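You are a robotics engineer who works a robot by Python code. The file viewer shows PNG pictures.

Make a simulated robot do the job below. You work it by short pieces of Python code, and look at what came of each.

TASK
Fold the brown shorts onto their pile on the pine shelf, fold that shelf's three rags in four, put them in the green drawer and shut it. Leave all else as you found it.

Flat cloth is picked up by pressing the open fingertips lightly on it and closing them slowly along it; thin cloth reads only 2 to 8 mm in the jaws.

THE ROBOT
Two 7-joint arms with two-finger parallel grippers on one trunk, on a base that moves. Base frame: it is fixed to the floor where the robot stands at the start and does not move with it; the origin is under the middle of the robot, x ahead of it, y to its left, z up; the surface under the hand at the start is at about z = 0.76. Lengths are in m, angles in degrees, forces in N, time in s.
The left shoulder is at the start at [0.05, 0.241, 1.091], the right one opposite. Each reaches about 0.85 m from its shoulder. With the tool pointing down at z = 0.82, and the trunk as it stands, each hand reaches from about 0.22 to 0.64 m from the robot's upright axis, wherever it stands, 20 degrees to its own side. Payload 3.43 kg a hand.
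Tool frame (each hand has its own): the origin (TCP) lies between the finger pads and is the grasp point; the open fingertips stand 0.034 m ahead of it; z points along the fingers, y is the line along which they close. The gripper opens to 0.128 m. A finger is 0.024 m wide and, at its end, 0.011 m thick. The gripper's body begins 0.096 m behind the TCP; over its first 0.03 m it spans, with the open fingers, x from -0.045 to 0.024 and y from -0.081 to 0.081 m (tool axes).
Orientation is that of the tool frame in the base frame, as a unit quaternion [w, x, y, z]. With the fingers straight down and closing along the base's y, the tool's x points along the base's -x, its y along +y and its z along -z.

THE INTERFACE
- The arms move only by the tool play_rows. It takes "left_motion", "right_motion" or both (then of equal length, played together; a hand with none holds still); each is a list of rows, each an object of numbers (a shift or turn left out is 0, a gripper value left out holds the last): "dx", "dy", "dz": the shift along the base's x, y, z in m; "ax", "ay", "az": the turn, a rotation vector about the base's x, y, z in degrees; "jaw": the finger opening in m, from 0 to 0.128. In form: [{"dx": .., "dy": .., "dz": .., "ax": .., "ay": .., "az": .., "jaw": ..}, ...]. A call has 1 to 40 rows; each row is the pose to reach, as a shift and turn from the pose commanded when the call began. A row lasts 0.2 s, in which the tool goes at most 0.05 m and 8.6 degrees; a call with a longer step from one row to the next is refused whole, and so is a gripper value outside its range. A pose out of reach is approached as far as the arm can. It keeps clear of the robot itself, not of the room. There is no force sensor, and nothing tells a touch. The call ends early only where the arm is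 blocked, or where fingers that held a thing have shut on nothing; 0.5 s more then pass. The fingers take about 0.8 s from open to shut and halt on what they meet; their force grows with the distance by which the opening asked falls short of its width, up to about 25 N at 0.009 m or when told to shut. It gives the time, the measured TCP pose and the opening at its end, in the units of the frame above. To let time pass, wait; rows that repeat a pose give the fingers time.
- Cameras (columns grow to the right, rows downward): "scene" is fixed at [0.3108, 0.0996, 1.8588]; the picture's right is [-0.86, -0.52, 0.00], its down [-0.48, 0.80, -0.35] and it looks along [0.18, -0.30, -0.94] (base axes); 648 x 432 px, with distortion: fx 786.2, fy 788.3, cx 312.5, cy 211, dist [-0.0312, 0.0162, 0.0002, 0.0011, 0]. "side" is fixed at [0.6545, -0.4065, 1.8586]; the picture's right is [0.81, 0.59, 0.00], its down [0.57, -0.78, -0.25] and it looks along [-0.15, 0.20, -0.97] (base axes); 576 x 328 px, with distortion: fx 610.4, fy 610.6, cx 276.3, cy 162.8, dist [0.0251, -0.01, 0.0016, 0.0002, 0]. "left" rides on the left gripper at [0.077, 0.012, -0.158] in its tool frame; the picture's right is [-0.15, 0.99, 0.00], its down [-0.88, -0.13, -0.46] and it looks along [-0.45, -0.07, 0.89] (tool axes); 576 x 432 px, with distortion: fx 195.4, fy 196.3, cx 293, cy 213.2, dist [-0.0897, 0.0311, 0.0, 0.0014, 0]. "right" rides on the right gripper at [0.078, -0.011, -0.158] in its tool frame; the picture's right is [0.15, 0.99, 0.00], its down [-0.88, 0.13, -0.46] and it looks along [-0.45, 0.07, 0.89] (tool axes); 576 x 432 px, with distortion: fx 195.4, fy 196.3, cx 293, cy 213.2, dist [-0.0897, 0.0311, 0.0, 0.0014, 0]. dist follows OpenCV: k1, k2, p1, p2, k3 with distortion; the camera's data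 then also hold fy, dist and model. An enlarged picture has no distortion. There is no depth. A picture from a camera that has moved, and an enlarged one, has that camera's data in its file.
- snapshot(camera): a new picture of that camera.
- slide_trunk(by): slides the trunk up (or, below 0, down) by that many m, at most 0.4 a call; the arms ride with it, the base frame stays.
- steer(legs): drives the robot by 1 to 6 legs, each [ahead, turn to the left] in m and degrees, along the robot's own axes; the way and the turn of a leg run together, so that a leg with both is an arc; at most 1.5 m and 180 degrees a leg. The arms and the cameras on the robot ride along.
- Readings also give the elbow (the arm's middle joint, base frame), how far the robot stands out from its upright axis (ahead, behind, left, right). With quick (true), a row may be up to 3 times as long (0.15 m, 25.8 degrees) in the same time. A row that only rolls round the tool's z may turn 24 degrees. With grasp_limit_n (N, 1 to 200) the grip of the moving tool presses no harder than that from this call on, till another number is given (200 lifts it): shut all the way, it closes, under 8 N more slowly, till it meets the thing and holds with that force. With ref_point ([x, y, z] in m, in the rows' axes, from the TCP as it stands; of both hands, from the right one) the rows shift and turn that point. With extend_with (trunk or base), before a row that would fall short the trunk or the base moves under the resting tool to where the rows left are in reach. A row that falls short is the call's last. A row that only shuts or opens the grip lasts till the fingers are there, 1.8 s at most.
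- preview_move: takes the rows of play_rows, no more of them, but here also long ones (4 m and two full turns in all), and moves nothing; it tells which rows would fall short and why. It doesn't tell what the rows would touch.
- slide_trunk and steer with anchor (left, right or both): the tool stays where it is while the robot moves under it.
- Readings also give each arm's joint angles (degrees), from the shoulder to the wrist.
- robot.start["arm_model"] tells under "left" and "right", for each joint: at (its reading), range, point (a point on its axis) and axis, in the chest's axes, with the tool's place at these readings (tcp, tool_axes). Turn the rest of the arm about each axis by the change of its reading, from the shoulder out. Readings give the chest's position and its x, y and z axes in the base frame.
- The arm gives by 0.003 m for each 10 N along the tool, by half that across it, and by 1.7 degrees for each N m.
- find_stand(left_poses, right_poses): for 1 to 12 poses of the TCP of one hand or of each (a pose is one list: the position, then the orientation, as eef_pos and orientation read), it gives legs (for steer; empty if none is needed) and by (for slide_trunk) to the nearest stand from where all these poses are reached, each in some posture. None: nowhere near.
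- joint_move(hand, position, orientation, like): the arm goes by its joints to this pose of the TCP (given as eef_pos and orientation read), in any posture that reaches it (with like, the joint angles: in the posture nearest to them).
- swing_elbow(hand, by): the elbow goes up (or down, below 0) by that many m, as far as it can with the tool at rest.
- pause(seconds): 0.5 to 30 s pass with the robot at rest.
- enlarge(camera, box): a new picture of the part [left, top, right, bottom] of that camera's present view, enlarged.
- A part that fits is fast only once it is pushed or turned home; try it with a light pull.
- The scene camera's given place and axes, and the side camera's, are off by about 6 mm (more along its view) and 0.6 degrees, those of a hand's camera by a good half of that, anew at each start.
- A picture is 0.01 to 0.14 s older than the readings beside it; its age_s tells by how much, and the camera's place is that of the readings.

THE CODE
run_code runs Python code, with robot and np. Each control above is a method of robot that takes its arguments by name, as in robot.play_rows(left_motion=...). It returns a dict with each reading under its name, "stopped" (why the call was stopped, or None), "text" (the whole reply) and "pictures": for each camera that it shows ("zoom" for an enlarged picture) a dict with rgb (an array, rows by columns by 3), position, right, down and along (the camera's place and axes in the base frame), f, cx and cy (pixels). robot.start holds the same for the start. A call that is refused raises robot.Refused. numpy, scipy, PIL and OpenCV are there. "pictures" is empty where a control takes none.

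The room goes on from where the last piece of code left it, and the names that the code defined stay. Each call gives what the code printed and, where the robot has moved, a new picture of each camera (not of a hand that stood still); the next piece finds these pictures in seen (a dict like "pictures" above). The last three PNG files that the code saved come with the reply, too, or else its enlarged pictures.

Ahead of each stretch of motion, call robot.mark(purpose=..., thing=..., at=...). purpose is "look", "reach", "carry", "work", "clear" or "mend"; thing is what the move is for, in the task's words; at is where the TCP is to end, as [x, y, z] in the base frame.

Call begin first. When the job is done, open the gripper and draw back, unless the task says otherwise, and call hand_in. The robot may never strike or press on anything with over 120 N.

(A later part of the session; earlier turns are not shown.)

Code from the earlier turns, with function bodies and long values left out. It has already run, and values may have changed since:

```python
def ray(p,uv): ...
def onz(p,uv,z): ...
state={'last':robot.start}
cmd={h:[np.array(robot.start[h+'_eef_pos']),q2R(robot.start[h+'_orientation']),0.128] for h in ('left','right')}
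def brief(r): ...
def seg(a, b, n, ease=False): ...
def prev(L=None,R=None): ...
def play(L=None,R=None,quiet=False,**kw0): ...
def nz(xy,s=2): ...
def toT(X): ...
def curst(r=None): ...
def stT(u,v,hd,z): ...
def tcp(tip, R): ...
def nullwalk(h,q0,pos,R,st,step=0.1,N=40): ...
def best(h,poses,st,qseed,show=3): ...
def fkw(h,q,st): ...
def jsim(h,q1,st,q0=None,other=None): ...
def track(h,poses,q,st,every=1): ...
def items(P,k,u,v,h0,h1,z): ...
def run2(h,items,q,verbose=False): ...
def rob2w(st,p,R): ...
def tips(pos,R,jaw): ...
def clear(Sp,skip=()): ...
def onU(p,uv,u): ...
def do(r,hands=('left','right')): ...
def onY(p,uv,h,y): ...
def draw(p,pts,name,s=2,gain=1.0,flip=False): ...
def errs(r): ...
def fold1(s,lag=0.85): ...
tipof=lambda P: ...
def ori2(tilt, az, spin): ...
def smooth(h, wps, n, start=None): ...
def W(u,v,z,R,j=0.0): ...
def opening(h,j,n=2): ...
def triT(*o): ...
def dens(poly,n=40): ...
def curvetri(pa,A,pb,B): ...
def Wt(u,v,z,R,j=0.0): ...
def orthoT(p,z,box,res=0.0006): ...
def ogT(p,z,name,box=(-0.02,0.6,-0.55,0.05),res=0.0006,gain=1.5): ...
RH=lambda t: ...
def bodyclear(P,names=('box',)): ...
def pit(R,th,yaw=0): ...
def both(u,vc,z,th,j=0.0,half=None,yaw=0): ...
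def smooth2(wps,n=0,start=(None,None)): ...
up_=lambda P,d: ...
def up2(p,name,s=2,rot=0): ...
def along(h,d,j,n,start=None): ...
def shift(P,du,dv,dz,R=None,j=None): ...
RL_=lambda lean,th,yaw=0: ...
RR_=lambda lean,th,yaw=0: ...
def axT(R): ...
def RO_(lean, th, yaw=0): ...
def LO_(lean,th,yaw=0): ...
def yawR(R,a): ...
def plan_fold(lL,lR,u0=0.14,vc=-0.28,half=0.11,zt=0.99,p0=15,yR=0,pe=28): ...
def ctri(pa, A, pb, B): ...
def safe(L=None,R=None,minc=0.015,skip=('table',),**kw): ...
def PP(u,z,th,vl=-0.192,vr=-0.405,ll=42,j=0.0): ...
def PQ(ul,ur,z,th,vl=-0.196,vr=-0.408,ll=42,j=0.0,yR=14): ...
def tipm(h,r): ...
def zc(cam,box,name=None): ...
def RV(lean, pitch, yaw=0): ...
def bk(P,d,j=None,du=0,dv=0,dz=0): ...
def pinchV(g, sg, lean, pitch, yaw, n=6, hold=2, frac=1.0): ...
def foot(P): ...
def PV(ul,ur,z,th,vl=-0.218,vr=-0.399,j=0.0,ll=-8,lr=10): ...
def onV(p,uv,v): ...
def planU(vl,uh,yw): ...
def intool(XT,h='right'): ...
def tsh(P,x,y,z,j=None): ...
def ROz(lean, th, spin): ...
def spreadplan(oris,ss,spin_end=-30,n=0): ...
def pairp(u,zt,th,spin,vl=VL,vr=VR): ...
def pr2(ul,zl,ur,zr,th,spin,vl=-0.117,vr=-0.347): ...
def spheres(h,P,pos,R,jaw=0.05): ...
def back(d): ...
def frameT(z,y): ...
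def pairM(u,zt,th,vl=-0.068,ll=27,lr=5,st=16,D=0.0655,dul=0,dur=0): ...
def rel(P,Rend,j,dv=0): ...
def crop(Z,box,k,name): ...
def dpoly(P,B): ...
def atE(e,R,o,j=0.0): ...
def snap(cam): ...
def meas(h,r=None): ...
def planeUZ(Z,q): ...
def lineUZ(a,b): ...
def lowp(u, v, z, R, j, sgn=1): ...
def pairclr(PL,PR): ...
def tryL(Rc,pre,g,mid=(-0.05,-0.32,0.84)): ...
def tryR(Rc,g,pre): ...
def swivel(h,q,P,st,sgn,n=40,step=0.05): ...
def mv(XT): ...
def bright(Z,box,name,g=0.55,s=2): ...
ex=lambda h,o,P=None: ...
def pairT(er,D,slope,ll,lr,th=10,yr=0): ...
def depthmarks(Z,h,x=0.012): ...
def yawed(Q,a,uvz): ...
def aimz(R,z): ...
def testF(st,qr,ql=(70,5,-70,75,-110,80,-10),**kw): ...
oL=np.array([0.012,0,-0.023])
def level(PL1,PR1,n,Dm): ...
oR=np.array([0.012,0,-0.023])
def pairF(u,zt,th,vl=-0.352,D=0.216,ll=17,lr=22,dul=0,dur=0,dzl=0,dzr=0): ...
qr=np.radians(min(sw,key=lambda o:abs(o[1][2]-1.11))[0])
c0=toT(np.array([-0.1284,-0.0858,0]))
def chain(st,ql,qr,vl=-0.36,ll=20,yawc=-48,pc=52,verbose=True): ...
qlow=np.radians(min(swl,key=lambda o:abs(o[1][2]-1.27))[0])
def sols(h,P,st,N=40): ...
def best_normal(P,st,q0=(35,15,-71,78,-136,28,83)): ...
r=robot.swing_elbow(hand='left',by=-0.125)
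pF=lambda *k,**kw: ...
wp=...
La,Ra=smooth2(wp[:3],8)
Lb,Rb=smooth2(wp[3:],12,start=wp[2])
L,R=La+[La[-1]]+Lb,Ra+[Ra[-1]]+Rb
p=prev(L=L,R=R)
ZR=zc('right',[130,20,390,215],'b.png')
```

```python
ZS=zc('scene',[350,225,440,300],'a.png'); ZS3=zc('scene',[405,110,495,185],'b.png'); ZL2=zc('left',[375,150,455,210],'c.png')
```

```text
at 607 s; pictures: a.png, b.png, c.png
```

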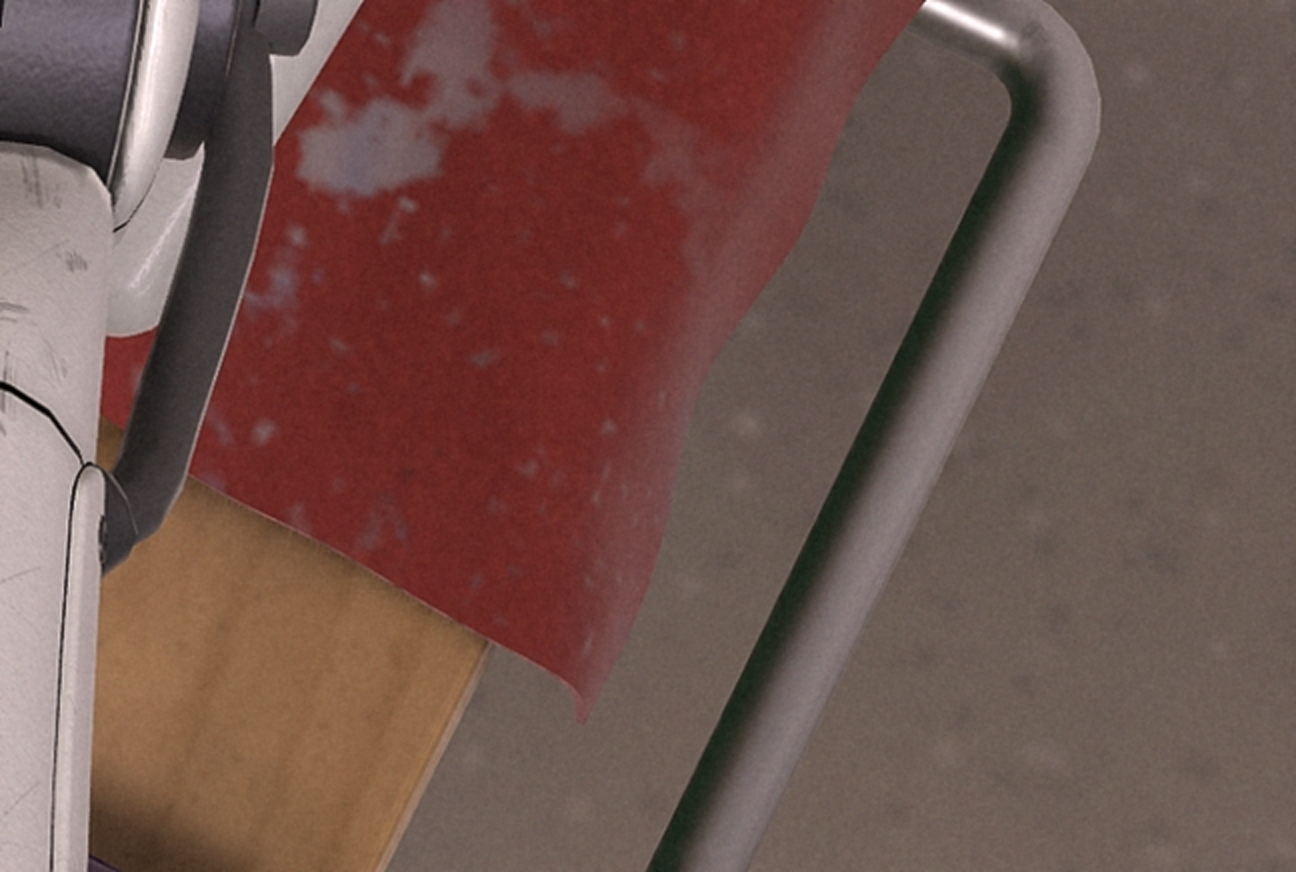

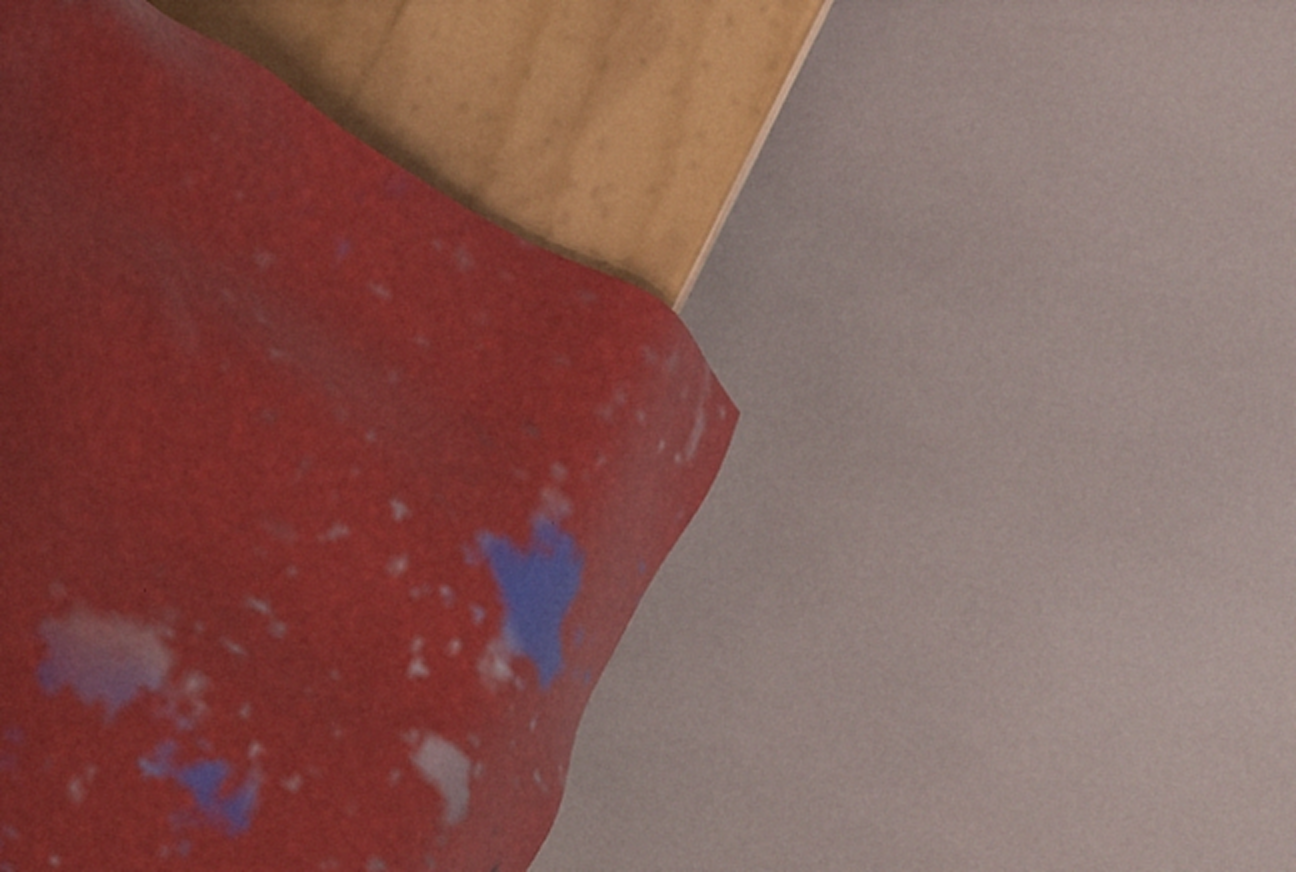

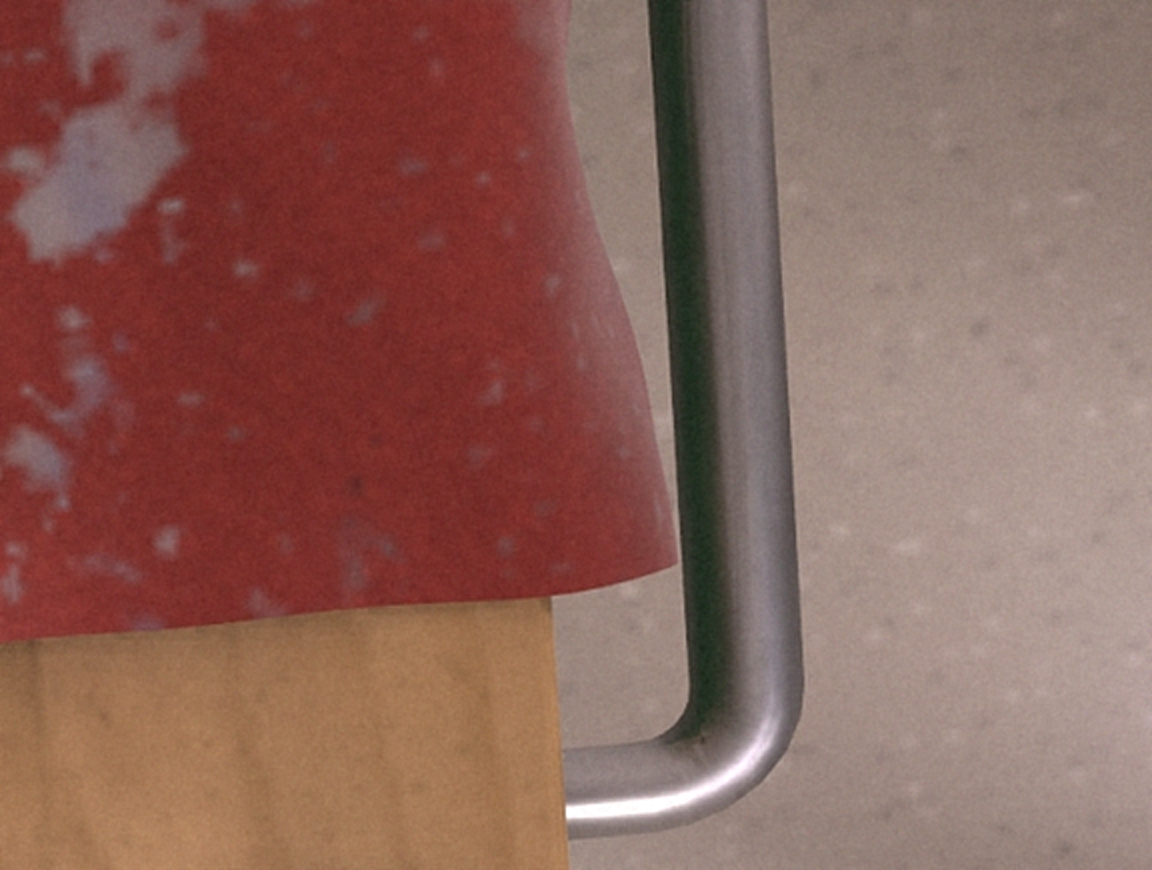

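```python
print('C',triT((ZS,nz((583,722))),(ZL2,nz((678,562)))))
print('left edge at table',toT(onz(ZS,nz((487,640)),0.762)).round(4),toT(onz(ZL2,nz((552,596)),0.762)).round(4))
print('D',triT((ZS3,nz((740,411))),(ZR,nz((142,740)))))
print('right edge at table',toT(onz(ZS3,nz((675,312)),0.762)).round(4),toT(onz(ZR,nz((181,747)),0.762)).round(4))
# side-edge points on plane V=const for C
o,d=ray(ZS,nz((583,722))); 
for V in (-0.345,-0.349,-0.353):
    a,b=toT(o),toT(o+d)-toT(o); t=(V-a[1])/b[1]; print(V,(a+b*t).round(4))
```

```text
C (array([-0.0143, -0.351 ,  0.7403]), array([0.0017, 0.0017]))
left edge at table [ 0.0013 -0.348   0.762 ] [ 0.0009 -0.3515  0.762 ]
D (array([-0.0143, -0.5992,  0.7506]), array([0.0008, 0.0008]))
right edge at table [-0.0007 -0.6023  0.762 ] [-0.0016 -0.6     0.762 ]
-0.345 [-0.0135 -0.345   0.7578]
-0.349 [-0.0131 -0.349   0.7435]
-0.353 [-0.0127 -0.353   0.7292]
at 607 s; pictures: none, as the robot has not moved
```

```python
wp=[pF(0.160,0.864,20,dur=-0.004),pF(0.125,0.862,22,dur=-0.003),pF(0.07,0.854,26),pF(0.028,0.828,29,dur=0.002)]
La,Ra=smooth2(wp[:1],3)
Lb,Rb=smooth2(wp[1:],9,start=wp[0])
L,R=La+Lb,Ra+Rb
safe(L=L,R=R,minc=0.02)
p=prev(L=L,R=R); assert 'every row is in reach' in p['text']
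play(L=L,R=R)
ZL=zc('left',[150,0,450,225],'a.png'); ZR=zc('right',[130,0,430,225],'b.png'); ZD=zc('side',[130,100,370,300],'c.png')
```

```text
{'r.wallR': (0.043, 11)} n 12
  q {'left': array([  76.,    3., -112.,   84., -140.,   53.,   19.]), 'right': array([  26.,   51.,  -30.,   79.,  -99.,   59., -102.])}
every row is in reach
t 610.2 stopped None base [-0.0965, -0.0873, -4.1] chest [-0.0963, -0.0869, 1.2323] out [0.57, 0.28, 0.3, 0.54]
  left [0.4014, -0.219, 0.834] z_t [ 0.48 -0.31 -0.82] gap 0.0021 elbow [0.269, 0.129, 1.149] q [75.8, 3.3, -111.5, 84.0, -140.1, 52.6, 18.2]
  right [0.4216, -0.4637, 0.8334] z_t [ 0.42  0.41 -0.81] gap 0.0018 elbow [0.023, -0.571, 1.055] q [25.2, 50.6, -28.6, 79.7, -99.7, 59.4, -102.7]
at 611 s; pictures: scene, right, left, side, a.png, b.png, c.png
```

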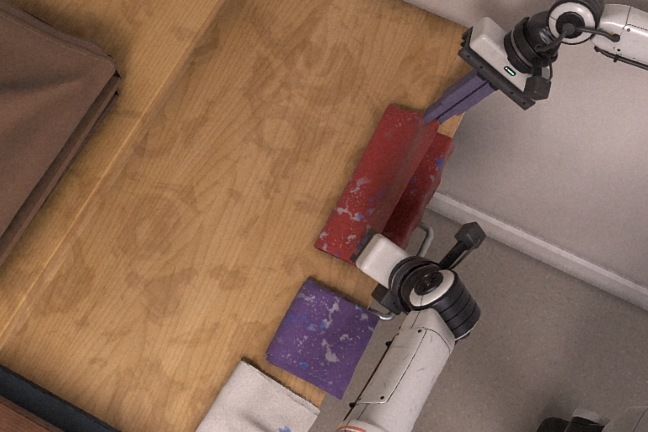

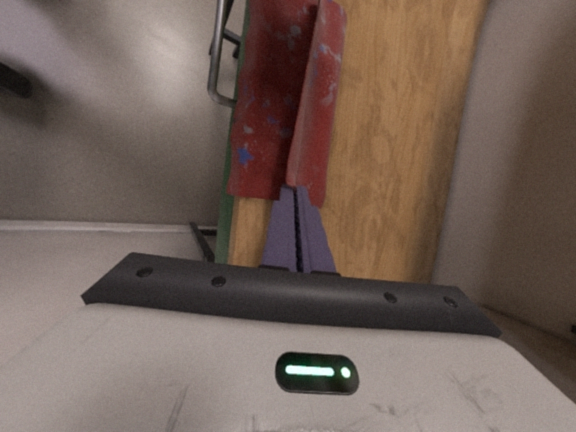

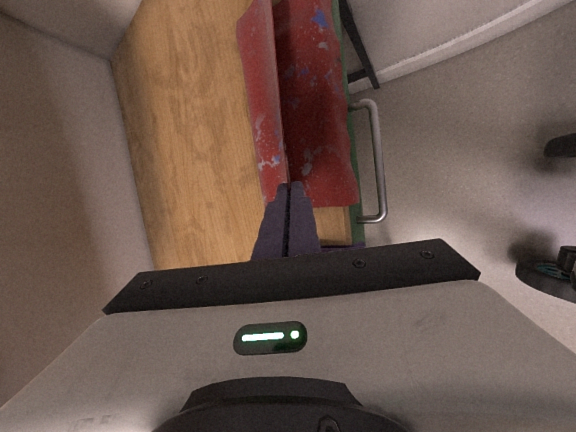

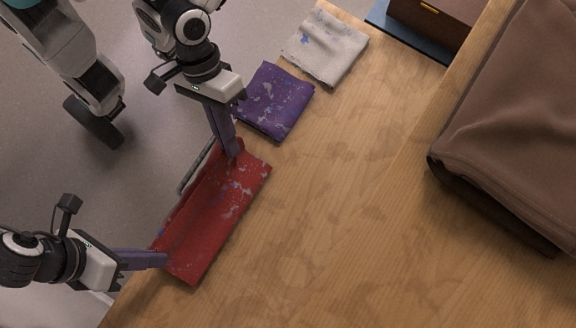

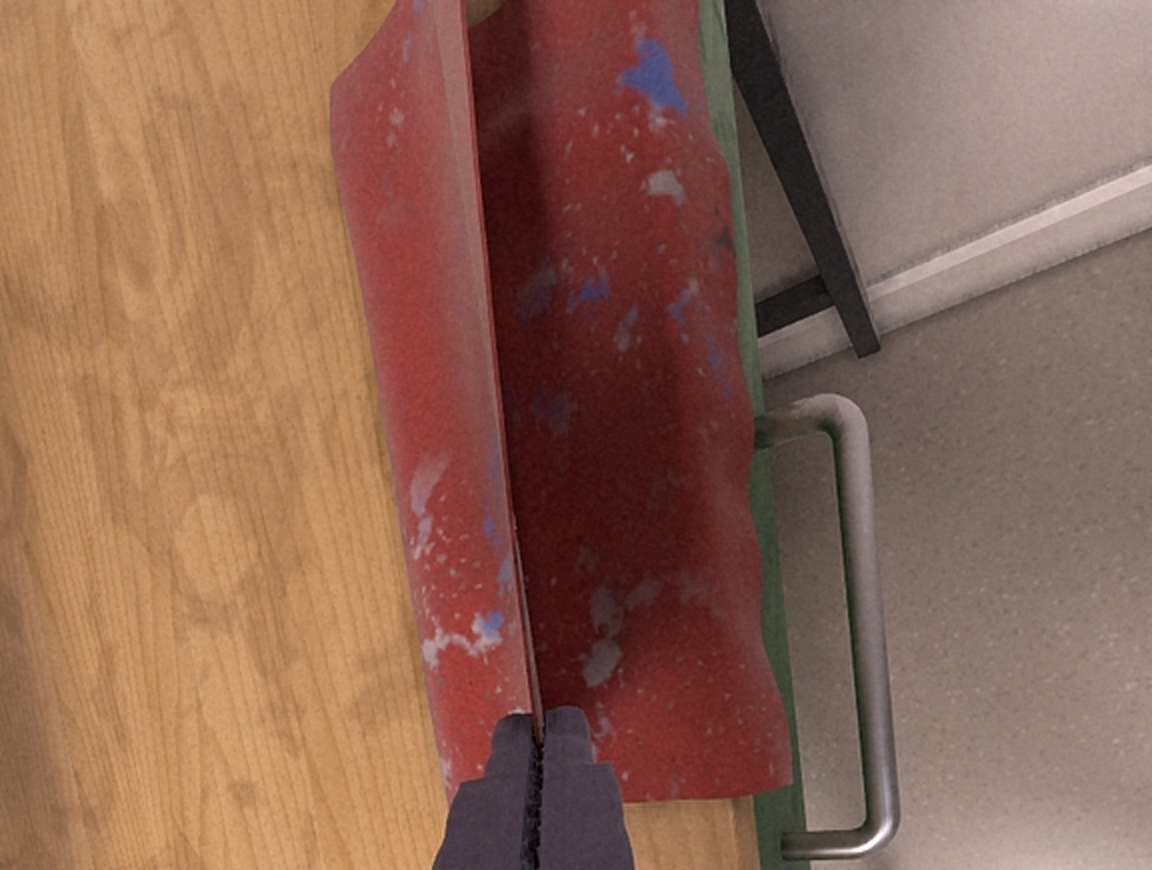

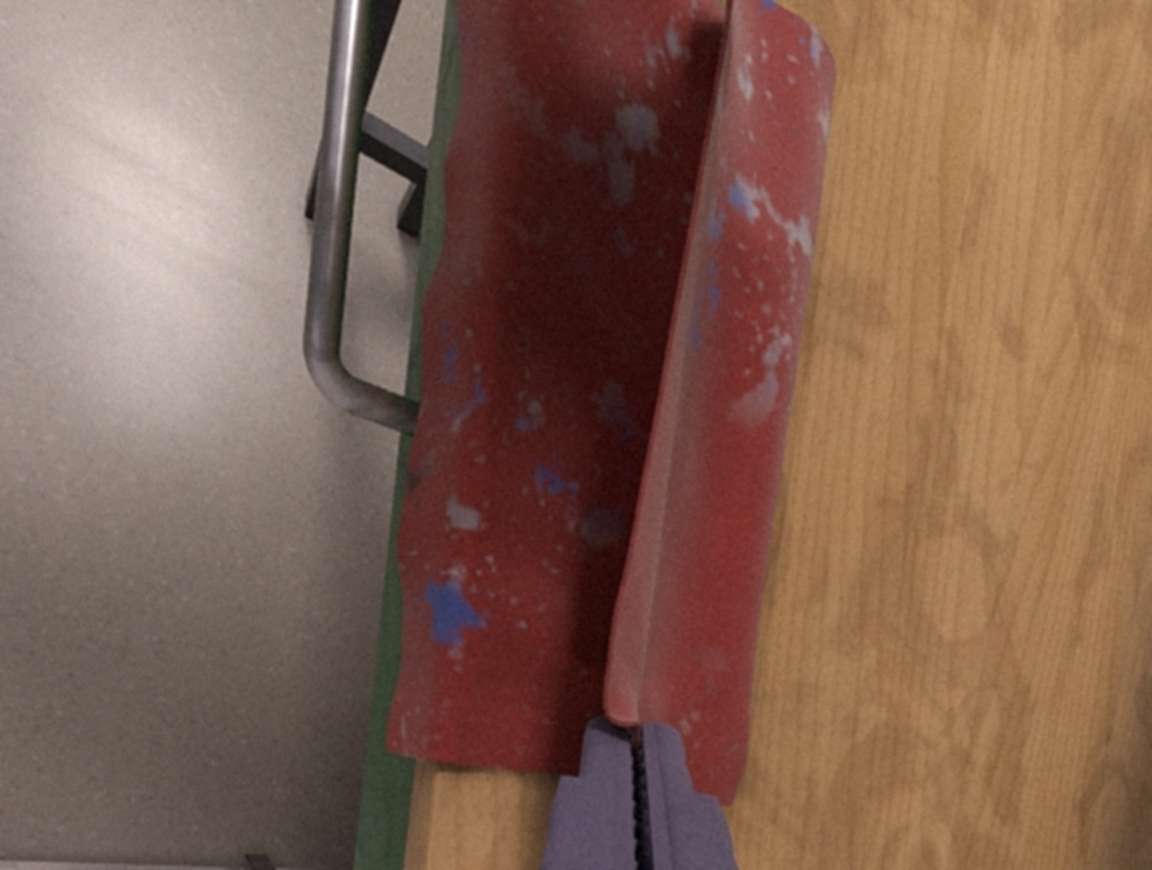

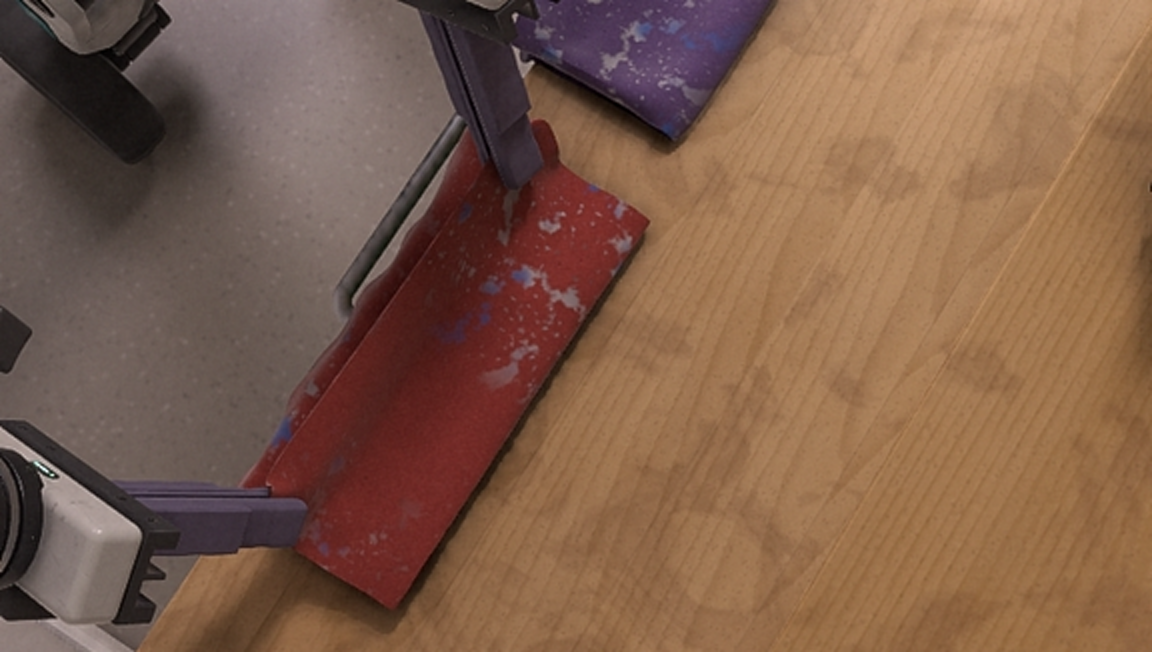

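```python
ZS3=zc('scene',[400,95,490,170],'a.png')
print('C from left cam on V=-0.349')
def onV(p,uv,V):
    o,d=ray(p,uv); a,b=toT(o),toT(o+d)-toT(o); return (a+b*(V-a[1])/b[1]).round(4)
for z in (0.76,0.752,0.745): print(z,toT(onz(ZL,nz((793,783)),z)).round(4),toT(onz(ZR,nz((387,750)),z)).round(4))
print('edge crossing',toT(onz(ZL,nz((733,798)),0.762)).round(4),toT(onz(ZR,nz((435,765)),0.762)).round(4))
print('fold',toT(onz(ZD,nz((650,221)),0.768)).round(4),toT(onz(ZD,nz((393,608)),0.768)).round(4))
print('tips',toT(tipof(cmd['left'])),toT(tipof(cmd['right'])),meas('left'),meas('right'))
```

```text
C from left cam on V=-0.349
0.76 [-0.0176 -0.3535  0.76  ] [-0.0154 -0.5966  0.76  ]
0.752 [-0.0157 -0.3527  0.752 ] [-0.0134 -0.5968  0.752 ]
0.745 [-0.014  -0.3519  0.745 ] [-0.0117 -0.597   0.745 ]
edge crossing [ 0.0011 -0.3505  0.762 ] [-0.001  -0.5994  0.762 ]
fold [ 0.1087 -0.3467  0.768 ] [ 0.1058 -0.602   0.768 ]
tips [ 0.0405 -0.3716  0.8055] [ 0.0425 -0.5925  0.8054] [-0.0005  0.0001  0.0005] [-0.0009 -0.0002  0.0004]
at 611 s; pictures: a.png
```

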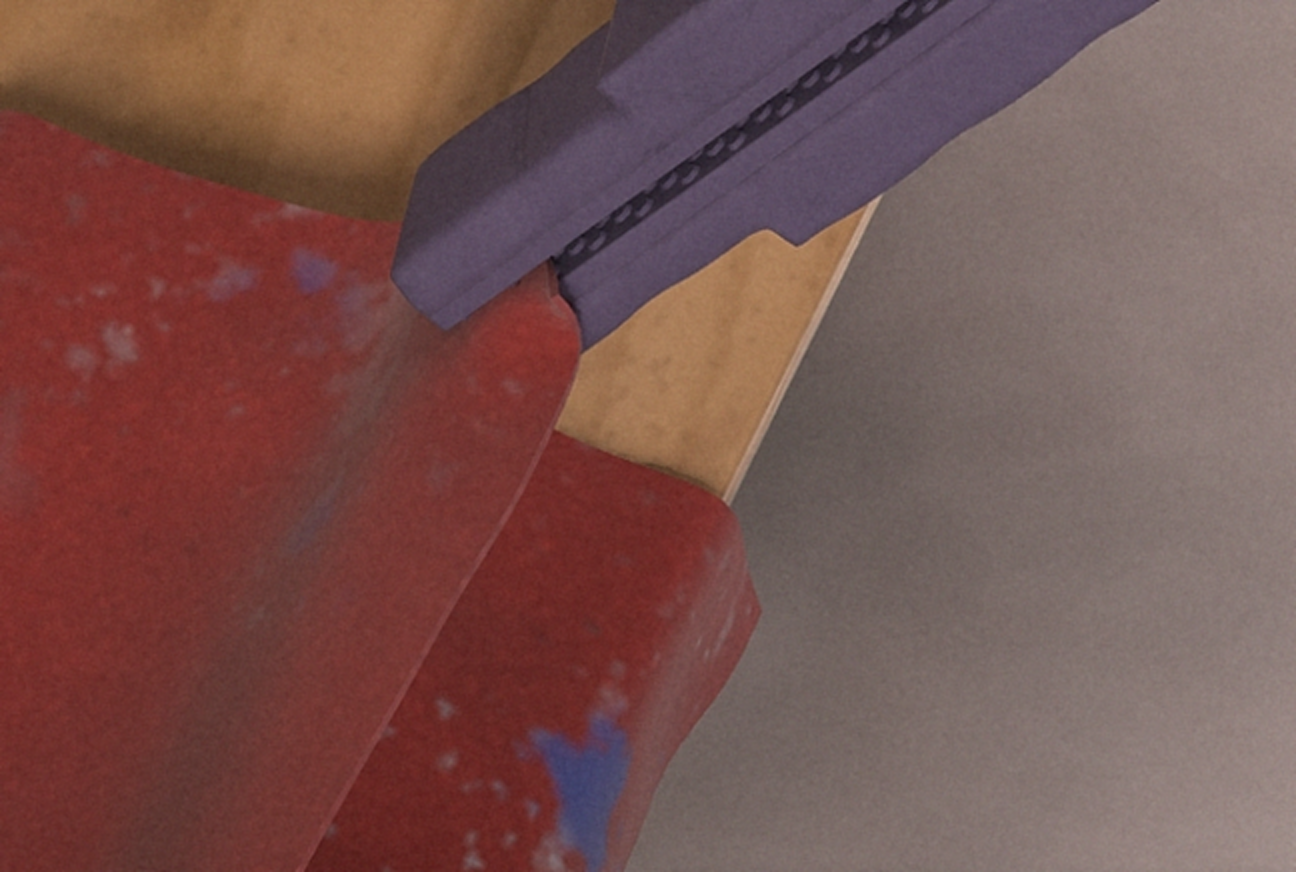

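```python
FL=W(0.006,-0.372,0.778,RL_(20,32)); FR=W(0.017,-0.593,0.779,RR_(22,32))
L=seg(tuple(cmd['left']),FL,4,ease=True); R=seg(tuple(cmd['right']),FR,4,ease=True)
L2=rel(FL,RL_(20,40),0.016,0.004); R2=rel(FR,RR_(22,40),0.016,-0.01)
R2=R2[:3]+[shift(FR,-0.030,-0.008,0.02,R=RR_(22,38),j=0.018),shift(FR,-0.048,-0.012,0.04,R=RR_(22,40),j=0.02)]
L2=L2+[shift(FL,-0.046,0.008,0.045,R=RL_(20,40),j=0.02)]
safe(L=L+L2,R=R+R2,minc=0.015)
p=prev(L=L+L2,R=R+R2); assert 'every row is in reach' in p['text']
play(L=L+L2,R=R+R2)
ZL=zc('left',[150,0,450,225],'a.png'); ZR=zc('right',[130,0,430,225],'b.png'); ZD=zc('side',[130,100,370,300],'c.png')
```

```text
{'l.lim': (2.923, 7), 'l.purple': (0.045, 4), 'r.wallR': (0.014, 8)} n 9
  q {'left': array([  72.,    1., -116.,  102., -160.,   74.,   35.]), 'right': array([  -5.,   65.,  -14.,   97.,  -87.,   39., -111.])}
Traceback (most recent call last):
  File "code371", line 6, in <module>
    safe(L=L+L2,R=R+R2,minc=0.015)
    ~~~~^^^^^^^^^^^^^^^^^^^^^^^^^^
  File "code100", line 5, in safe
    assert not bad, bad
           ^^^^^^^
AssertionError: {'r.wallR': (0.014, 8)}
at 611 s; pictures: none, as the robot has not moved
```

```python
L2=rel(FL,RL_(20,36),0.016,0.004)
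R2=rel(FR,RR_(24,37),0.016,-0.008)[:3]+[shift(FR,-0.032,-0.008,0.032,R=RR_(24,37),j=0.02)]
safe(L=L+L2,R=R+R2,minc=0.015)
p=prev(L=L+L2,R=R+R2); assert 'every row is in reach' in p['text']
play(L=L+L2,R=R+R2)
ZL=zc('left',[150,0,450,225],'a.png'); ZR=zc('right',[130,0,430,225],'b.png'); ZD=zc('side',[130,100,370,300],'c.png')
```

```text
{'l.lim': (7.833, 7), 'l.purple': (0.045, 4), 'r.wallR': (0.022, 7)} n 8
  q {'left': array([  72.,    1., -115.,   97., -156.,   68.,   33.]), 'right': array([   4.,   60.,  -18.,   92.,  -88.,   46., -112.])}
every row is in reach
t 612.8 stopped None base [-0.0964, -0.0872, -4.1] chest [-0.096, -0.0869, 1.2321] out [0.52, 0.28, 0.3, 0.57]
  left [0.33, -0.2199, 0.8348] z_t [ 0.57 -0.3  -0.76] gap 0.0199 elbow [0.262, 0.121, 1.13] q [72.4, 1.7, -114.7, 97.6, -156.1, 67.7, 32.5]
  right [0.3626, -0.4773, 0.8362] z_t [ 0.52  0.45 -0.73] gap 0.0199 elbow [-0.052, -0.6, 1.077] q [4.0, 60.8, -18.5, 91.8, -87.7, 45.7, -111.8]
at 613 s; pictures: scene, right, left, side, a.png, b.png, c.png
```

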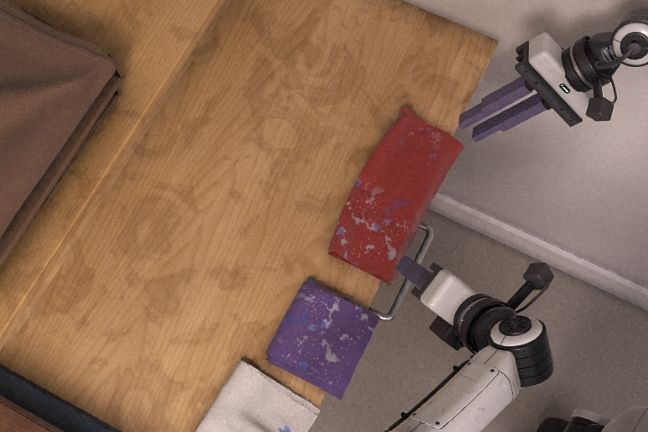

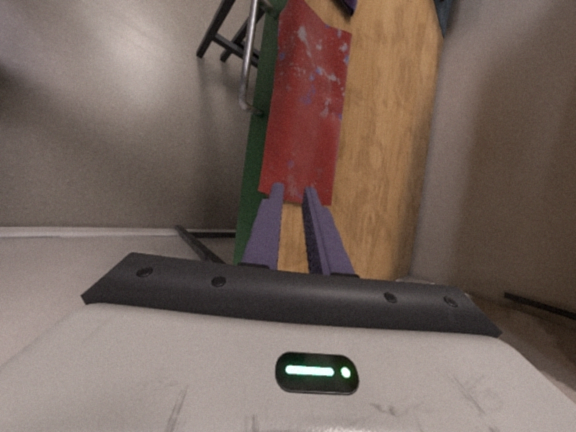

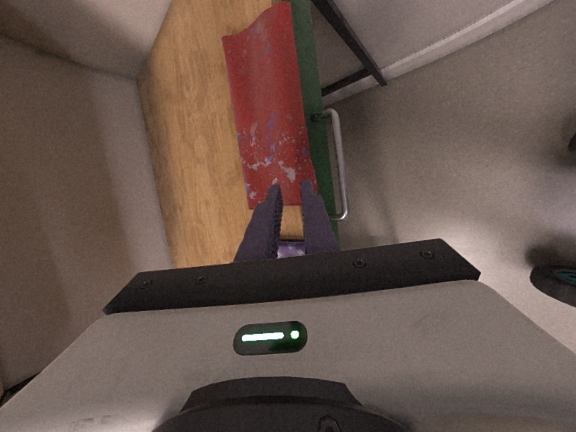

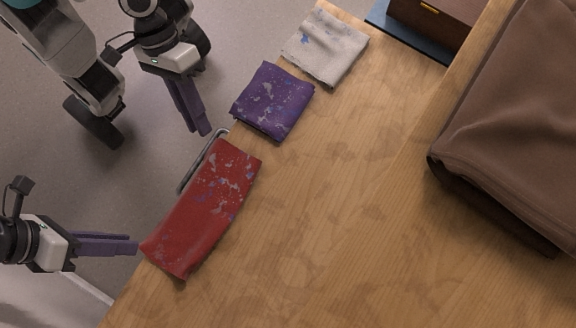

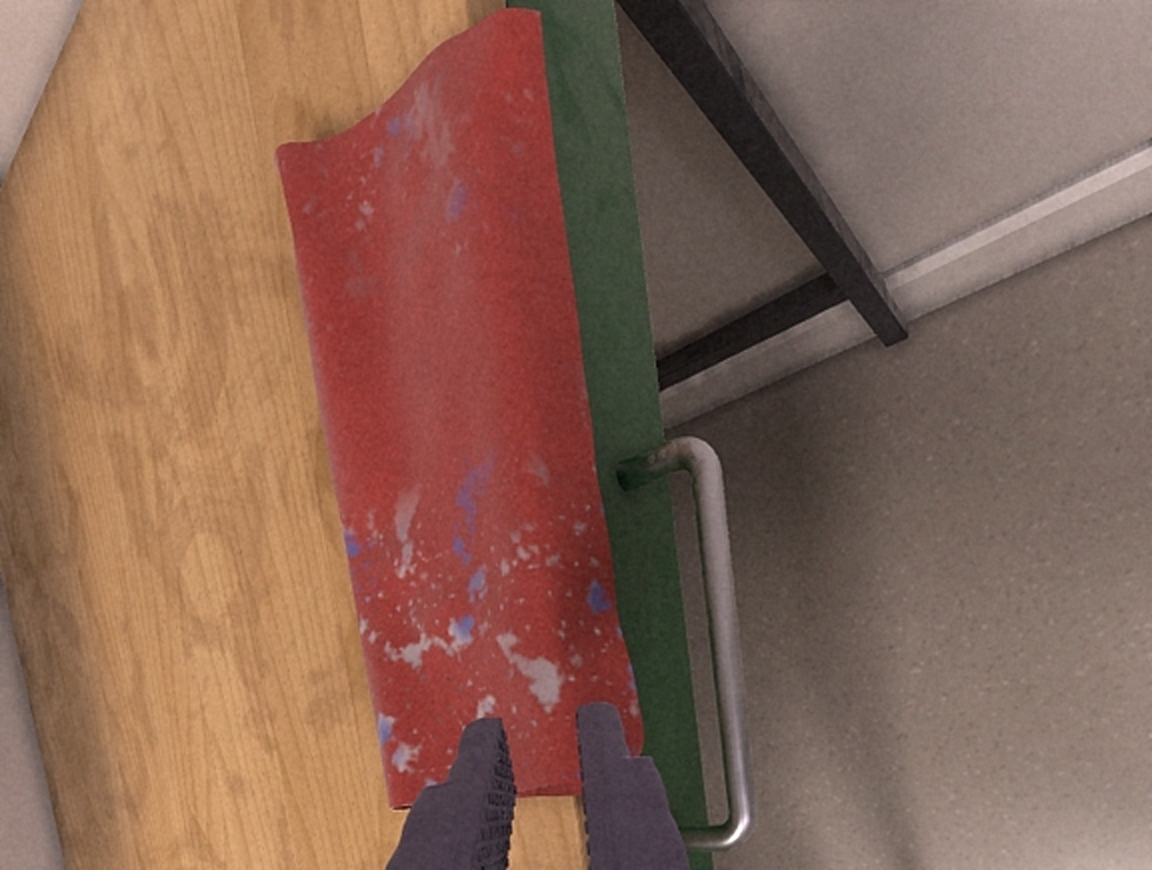

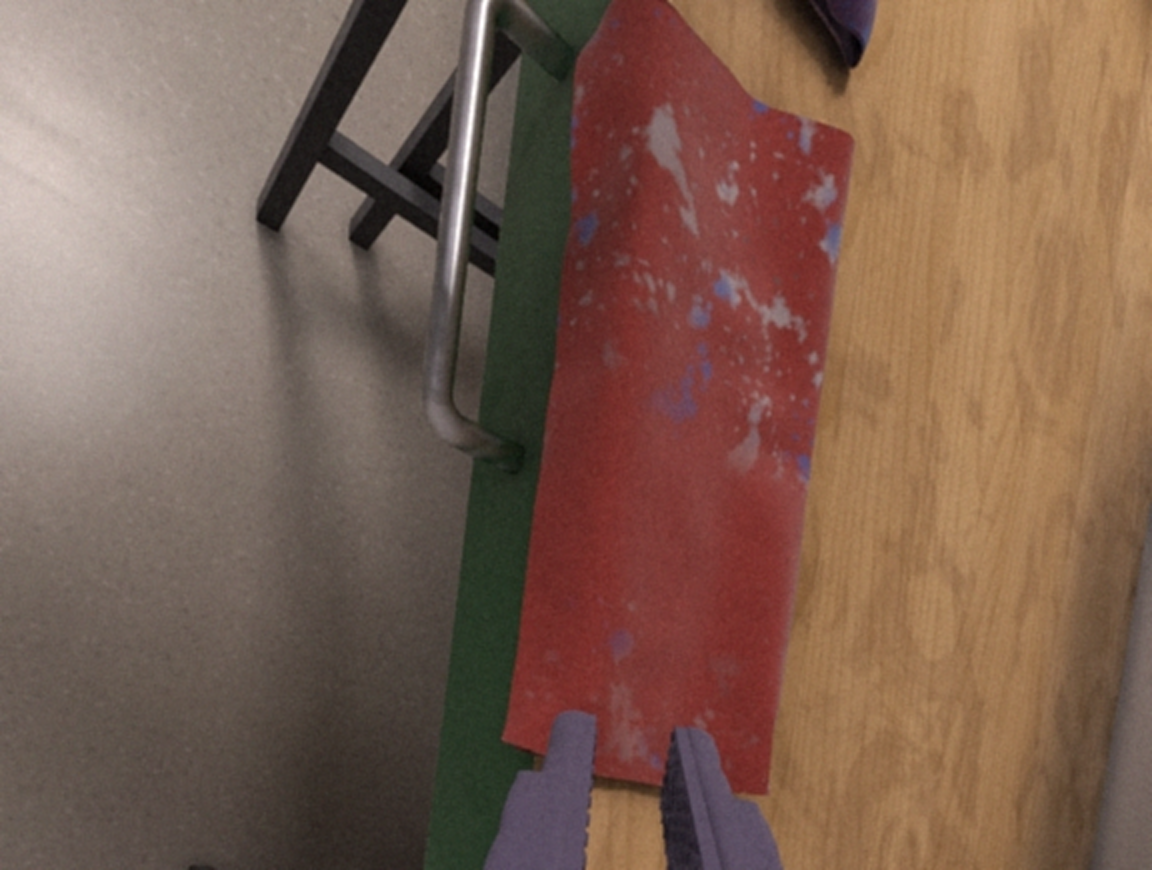

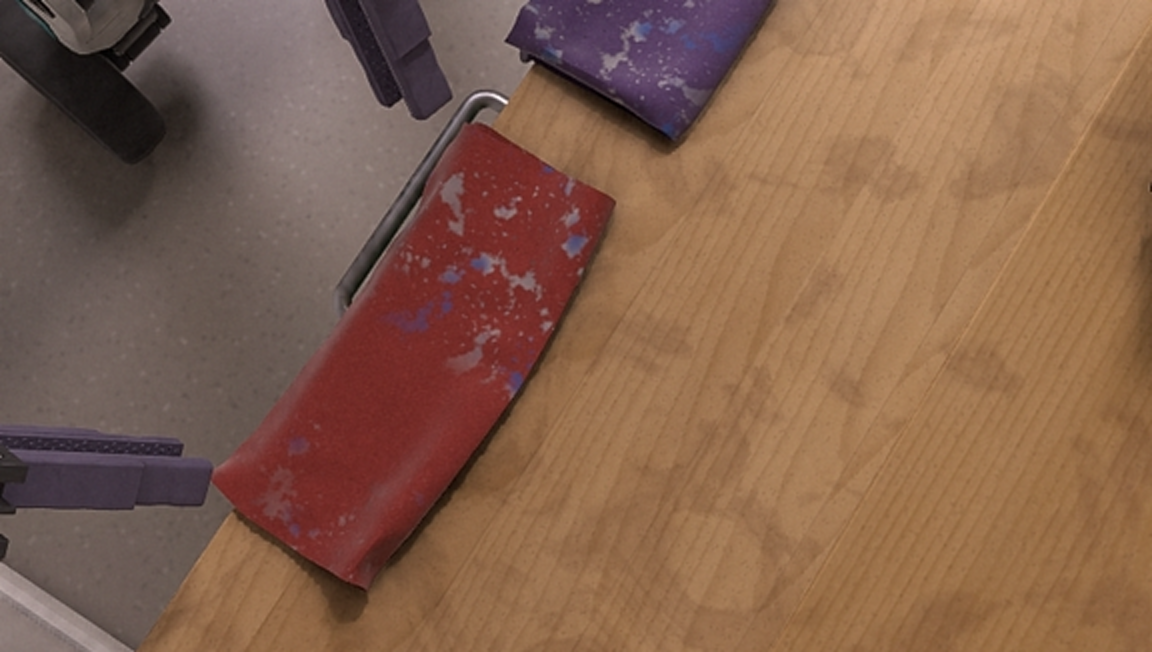

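```python
ZS=zc('scene',[315,215,435,295],'a.png'); ZS3=zc('scene',[370,90,490,170],'b.png'); ZR2=zc('right',[240,150,350,232],'c.png')
print('fold',toT(onz(ZD,nz((615,201)),0.768)).round(4),toT(onz(ZD,nz((520,395)),0.768)).round(4))
print('right fold corner',triT((ZD,nz((365,590))),(ZL,nz((276,152))),(ZR,nz((767,792)))))
print('A',triT((ZD,nz((212,478))),(ZL,nz((540,12))),(ZR,nz((503,740)))))
print('left fold corner',triT((ZD,nz((615,201))),(ZL,nz((390,805))),(ZR,nz((853,138)))))
print('blue on top edge',triT((ZL,nz((598,598))),(ZR,nz((587,228)))))
```

```text
fold [ 0.0857 -0.3473  0.768 ] [ 0.1006 -0.4687  0.768 ]
right fold corner (array([ 0.0861, -0.6033,  0.7851]), array([0.0046, 0.0061, 0.0036]))
A (array([-0.0236, -0.5974,  0.7574]), array([0.0032, 0.0032, 0.003 ]))
left fold corner (array([ 0.0833, -0.35  ,  0.7852]), array([0.0052, 0.0048, 0.0075]))
blue on top edge (array([-0.0164, -0.4201,  0.7558]), array([0.0003, 0.0003]))
at 613 s; pictures: a.png, b.png, c.png
```

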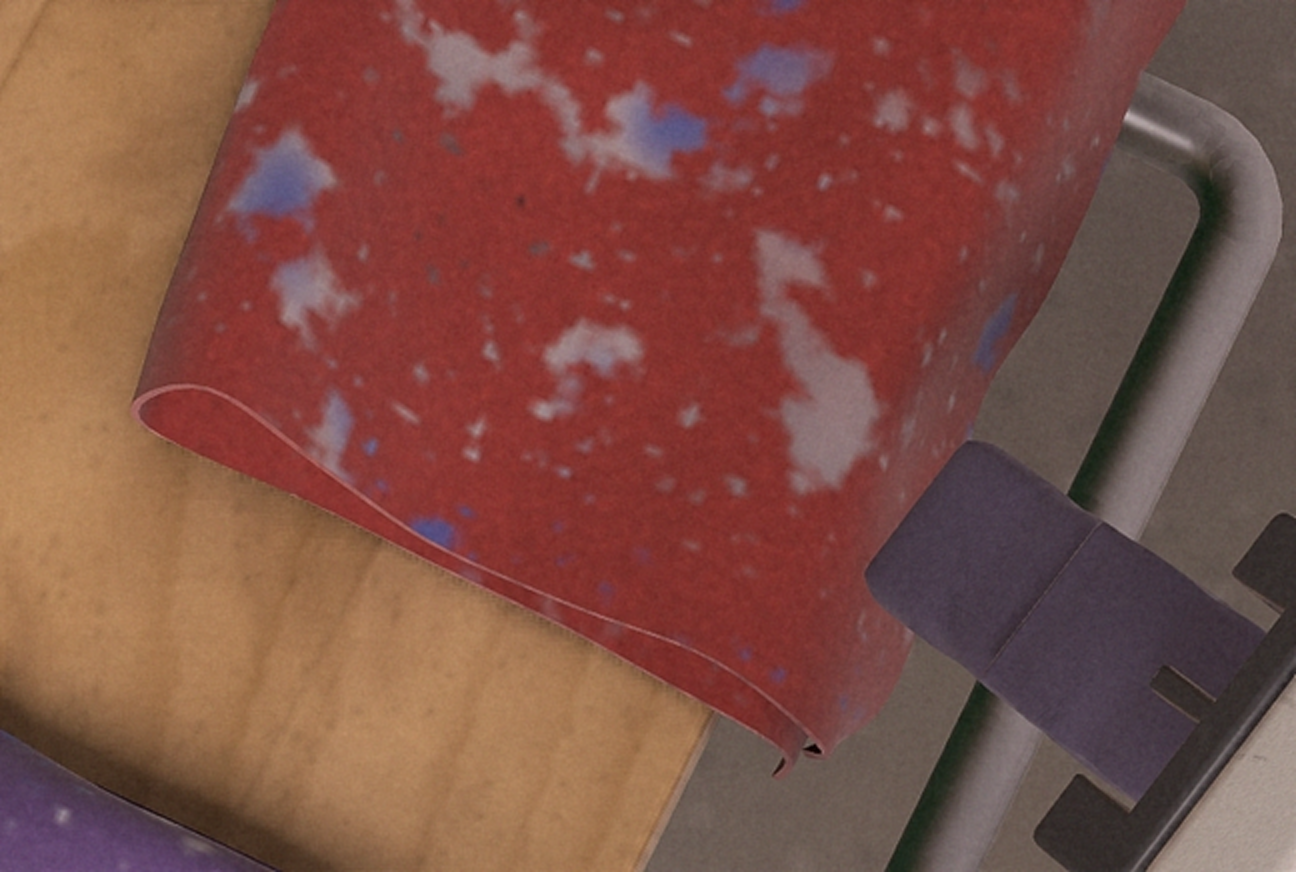

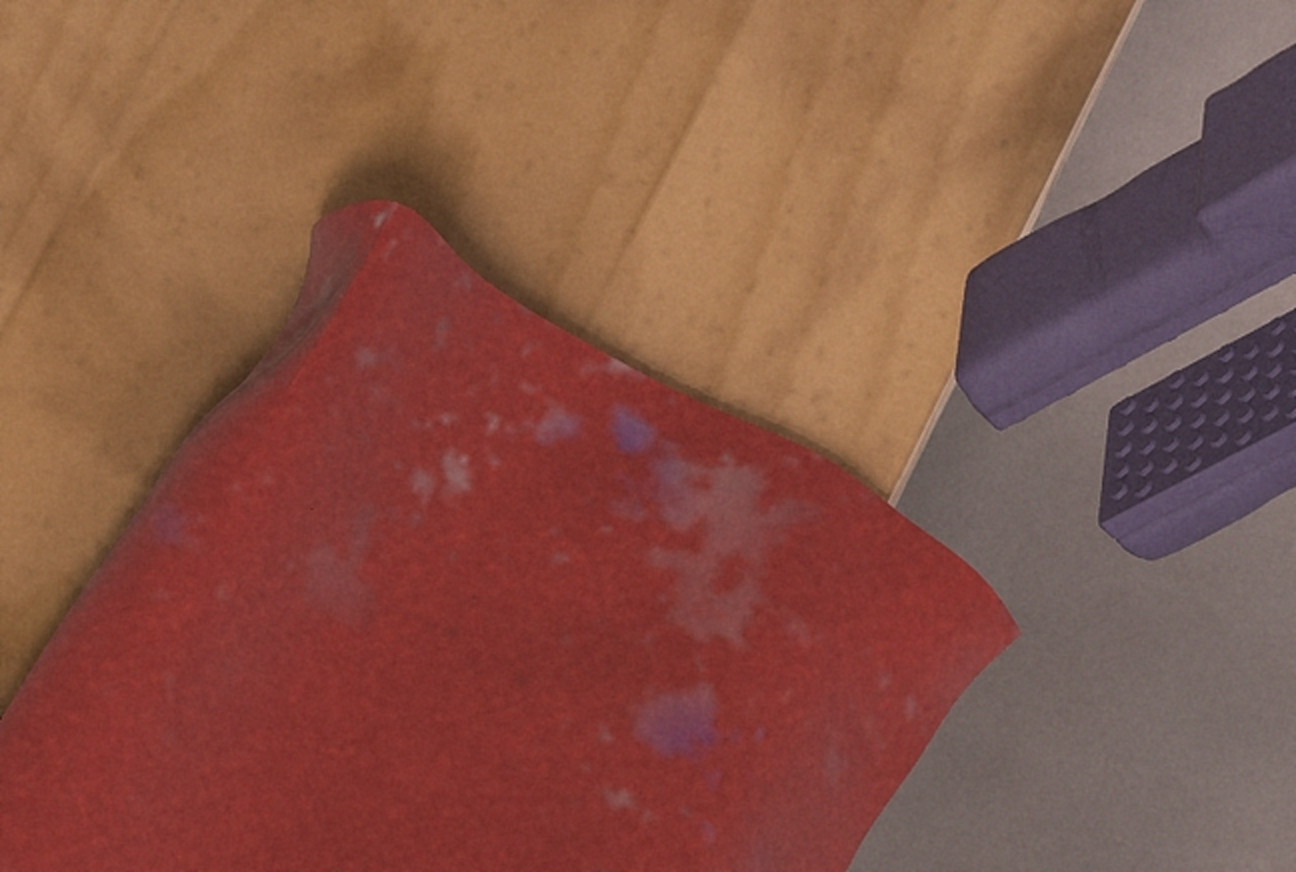

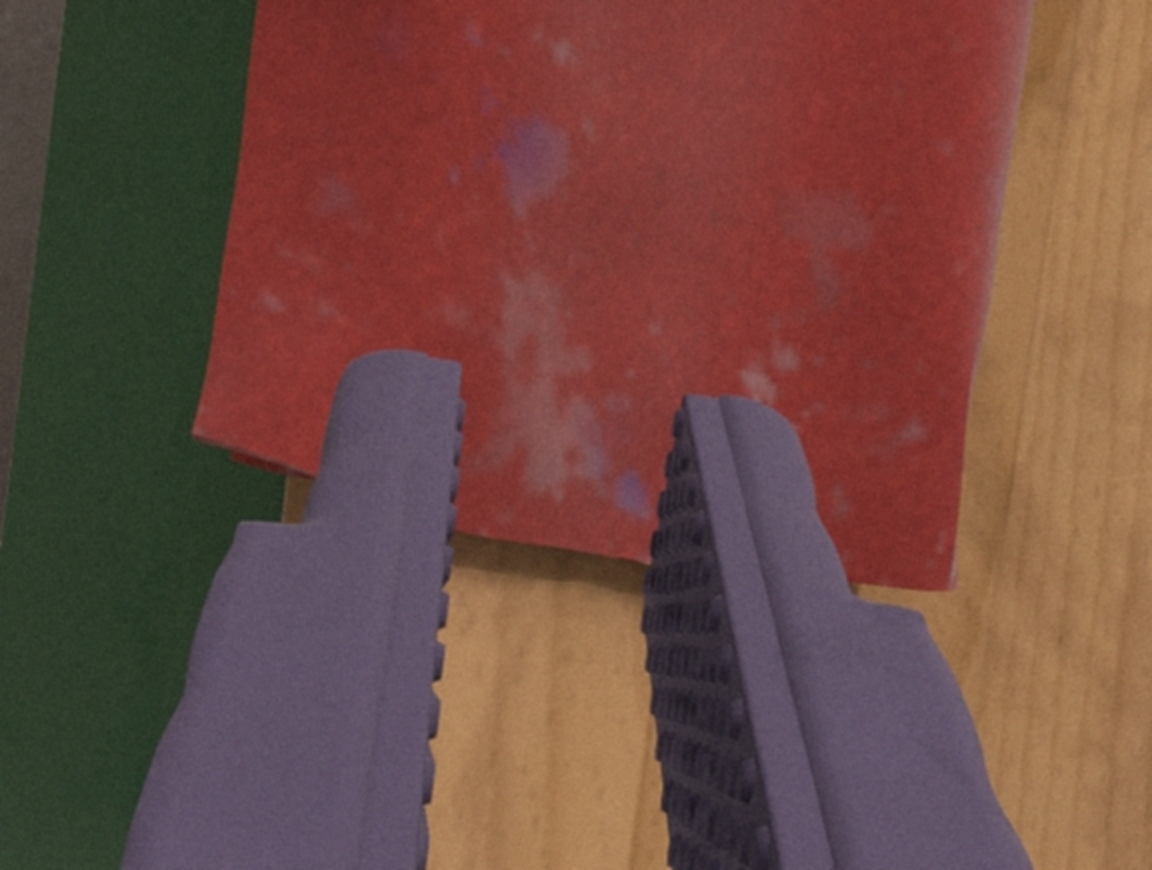

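```python
ZS=zc('scene',[370,260,415,290],'a.png'); ZL2=zc('left',[290,175,350,220],'b.png'); ZD2=zc('side',[195,125,245,160],'c.png')
```

```text
at 613 s; pictures: a.png, b.png, c.png
```

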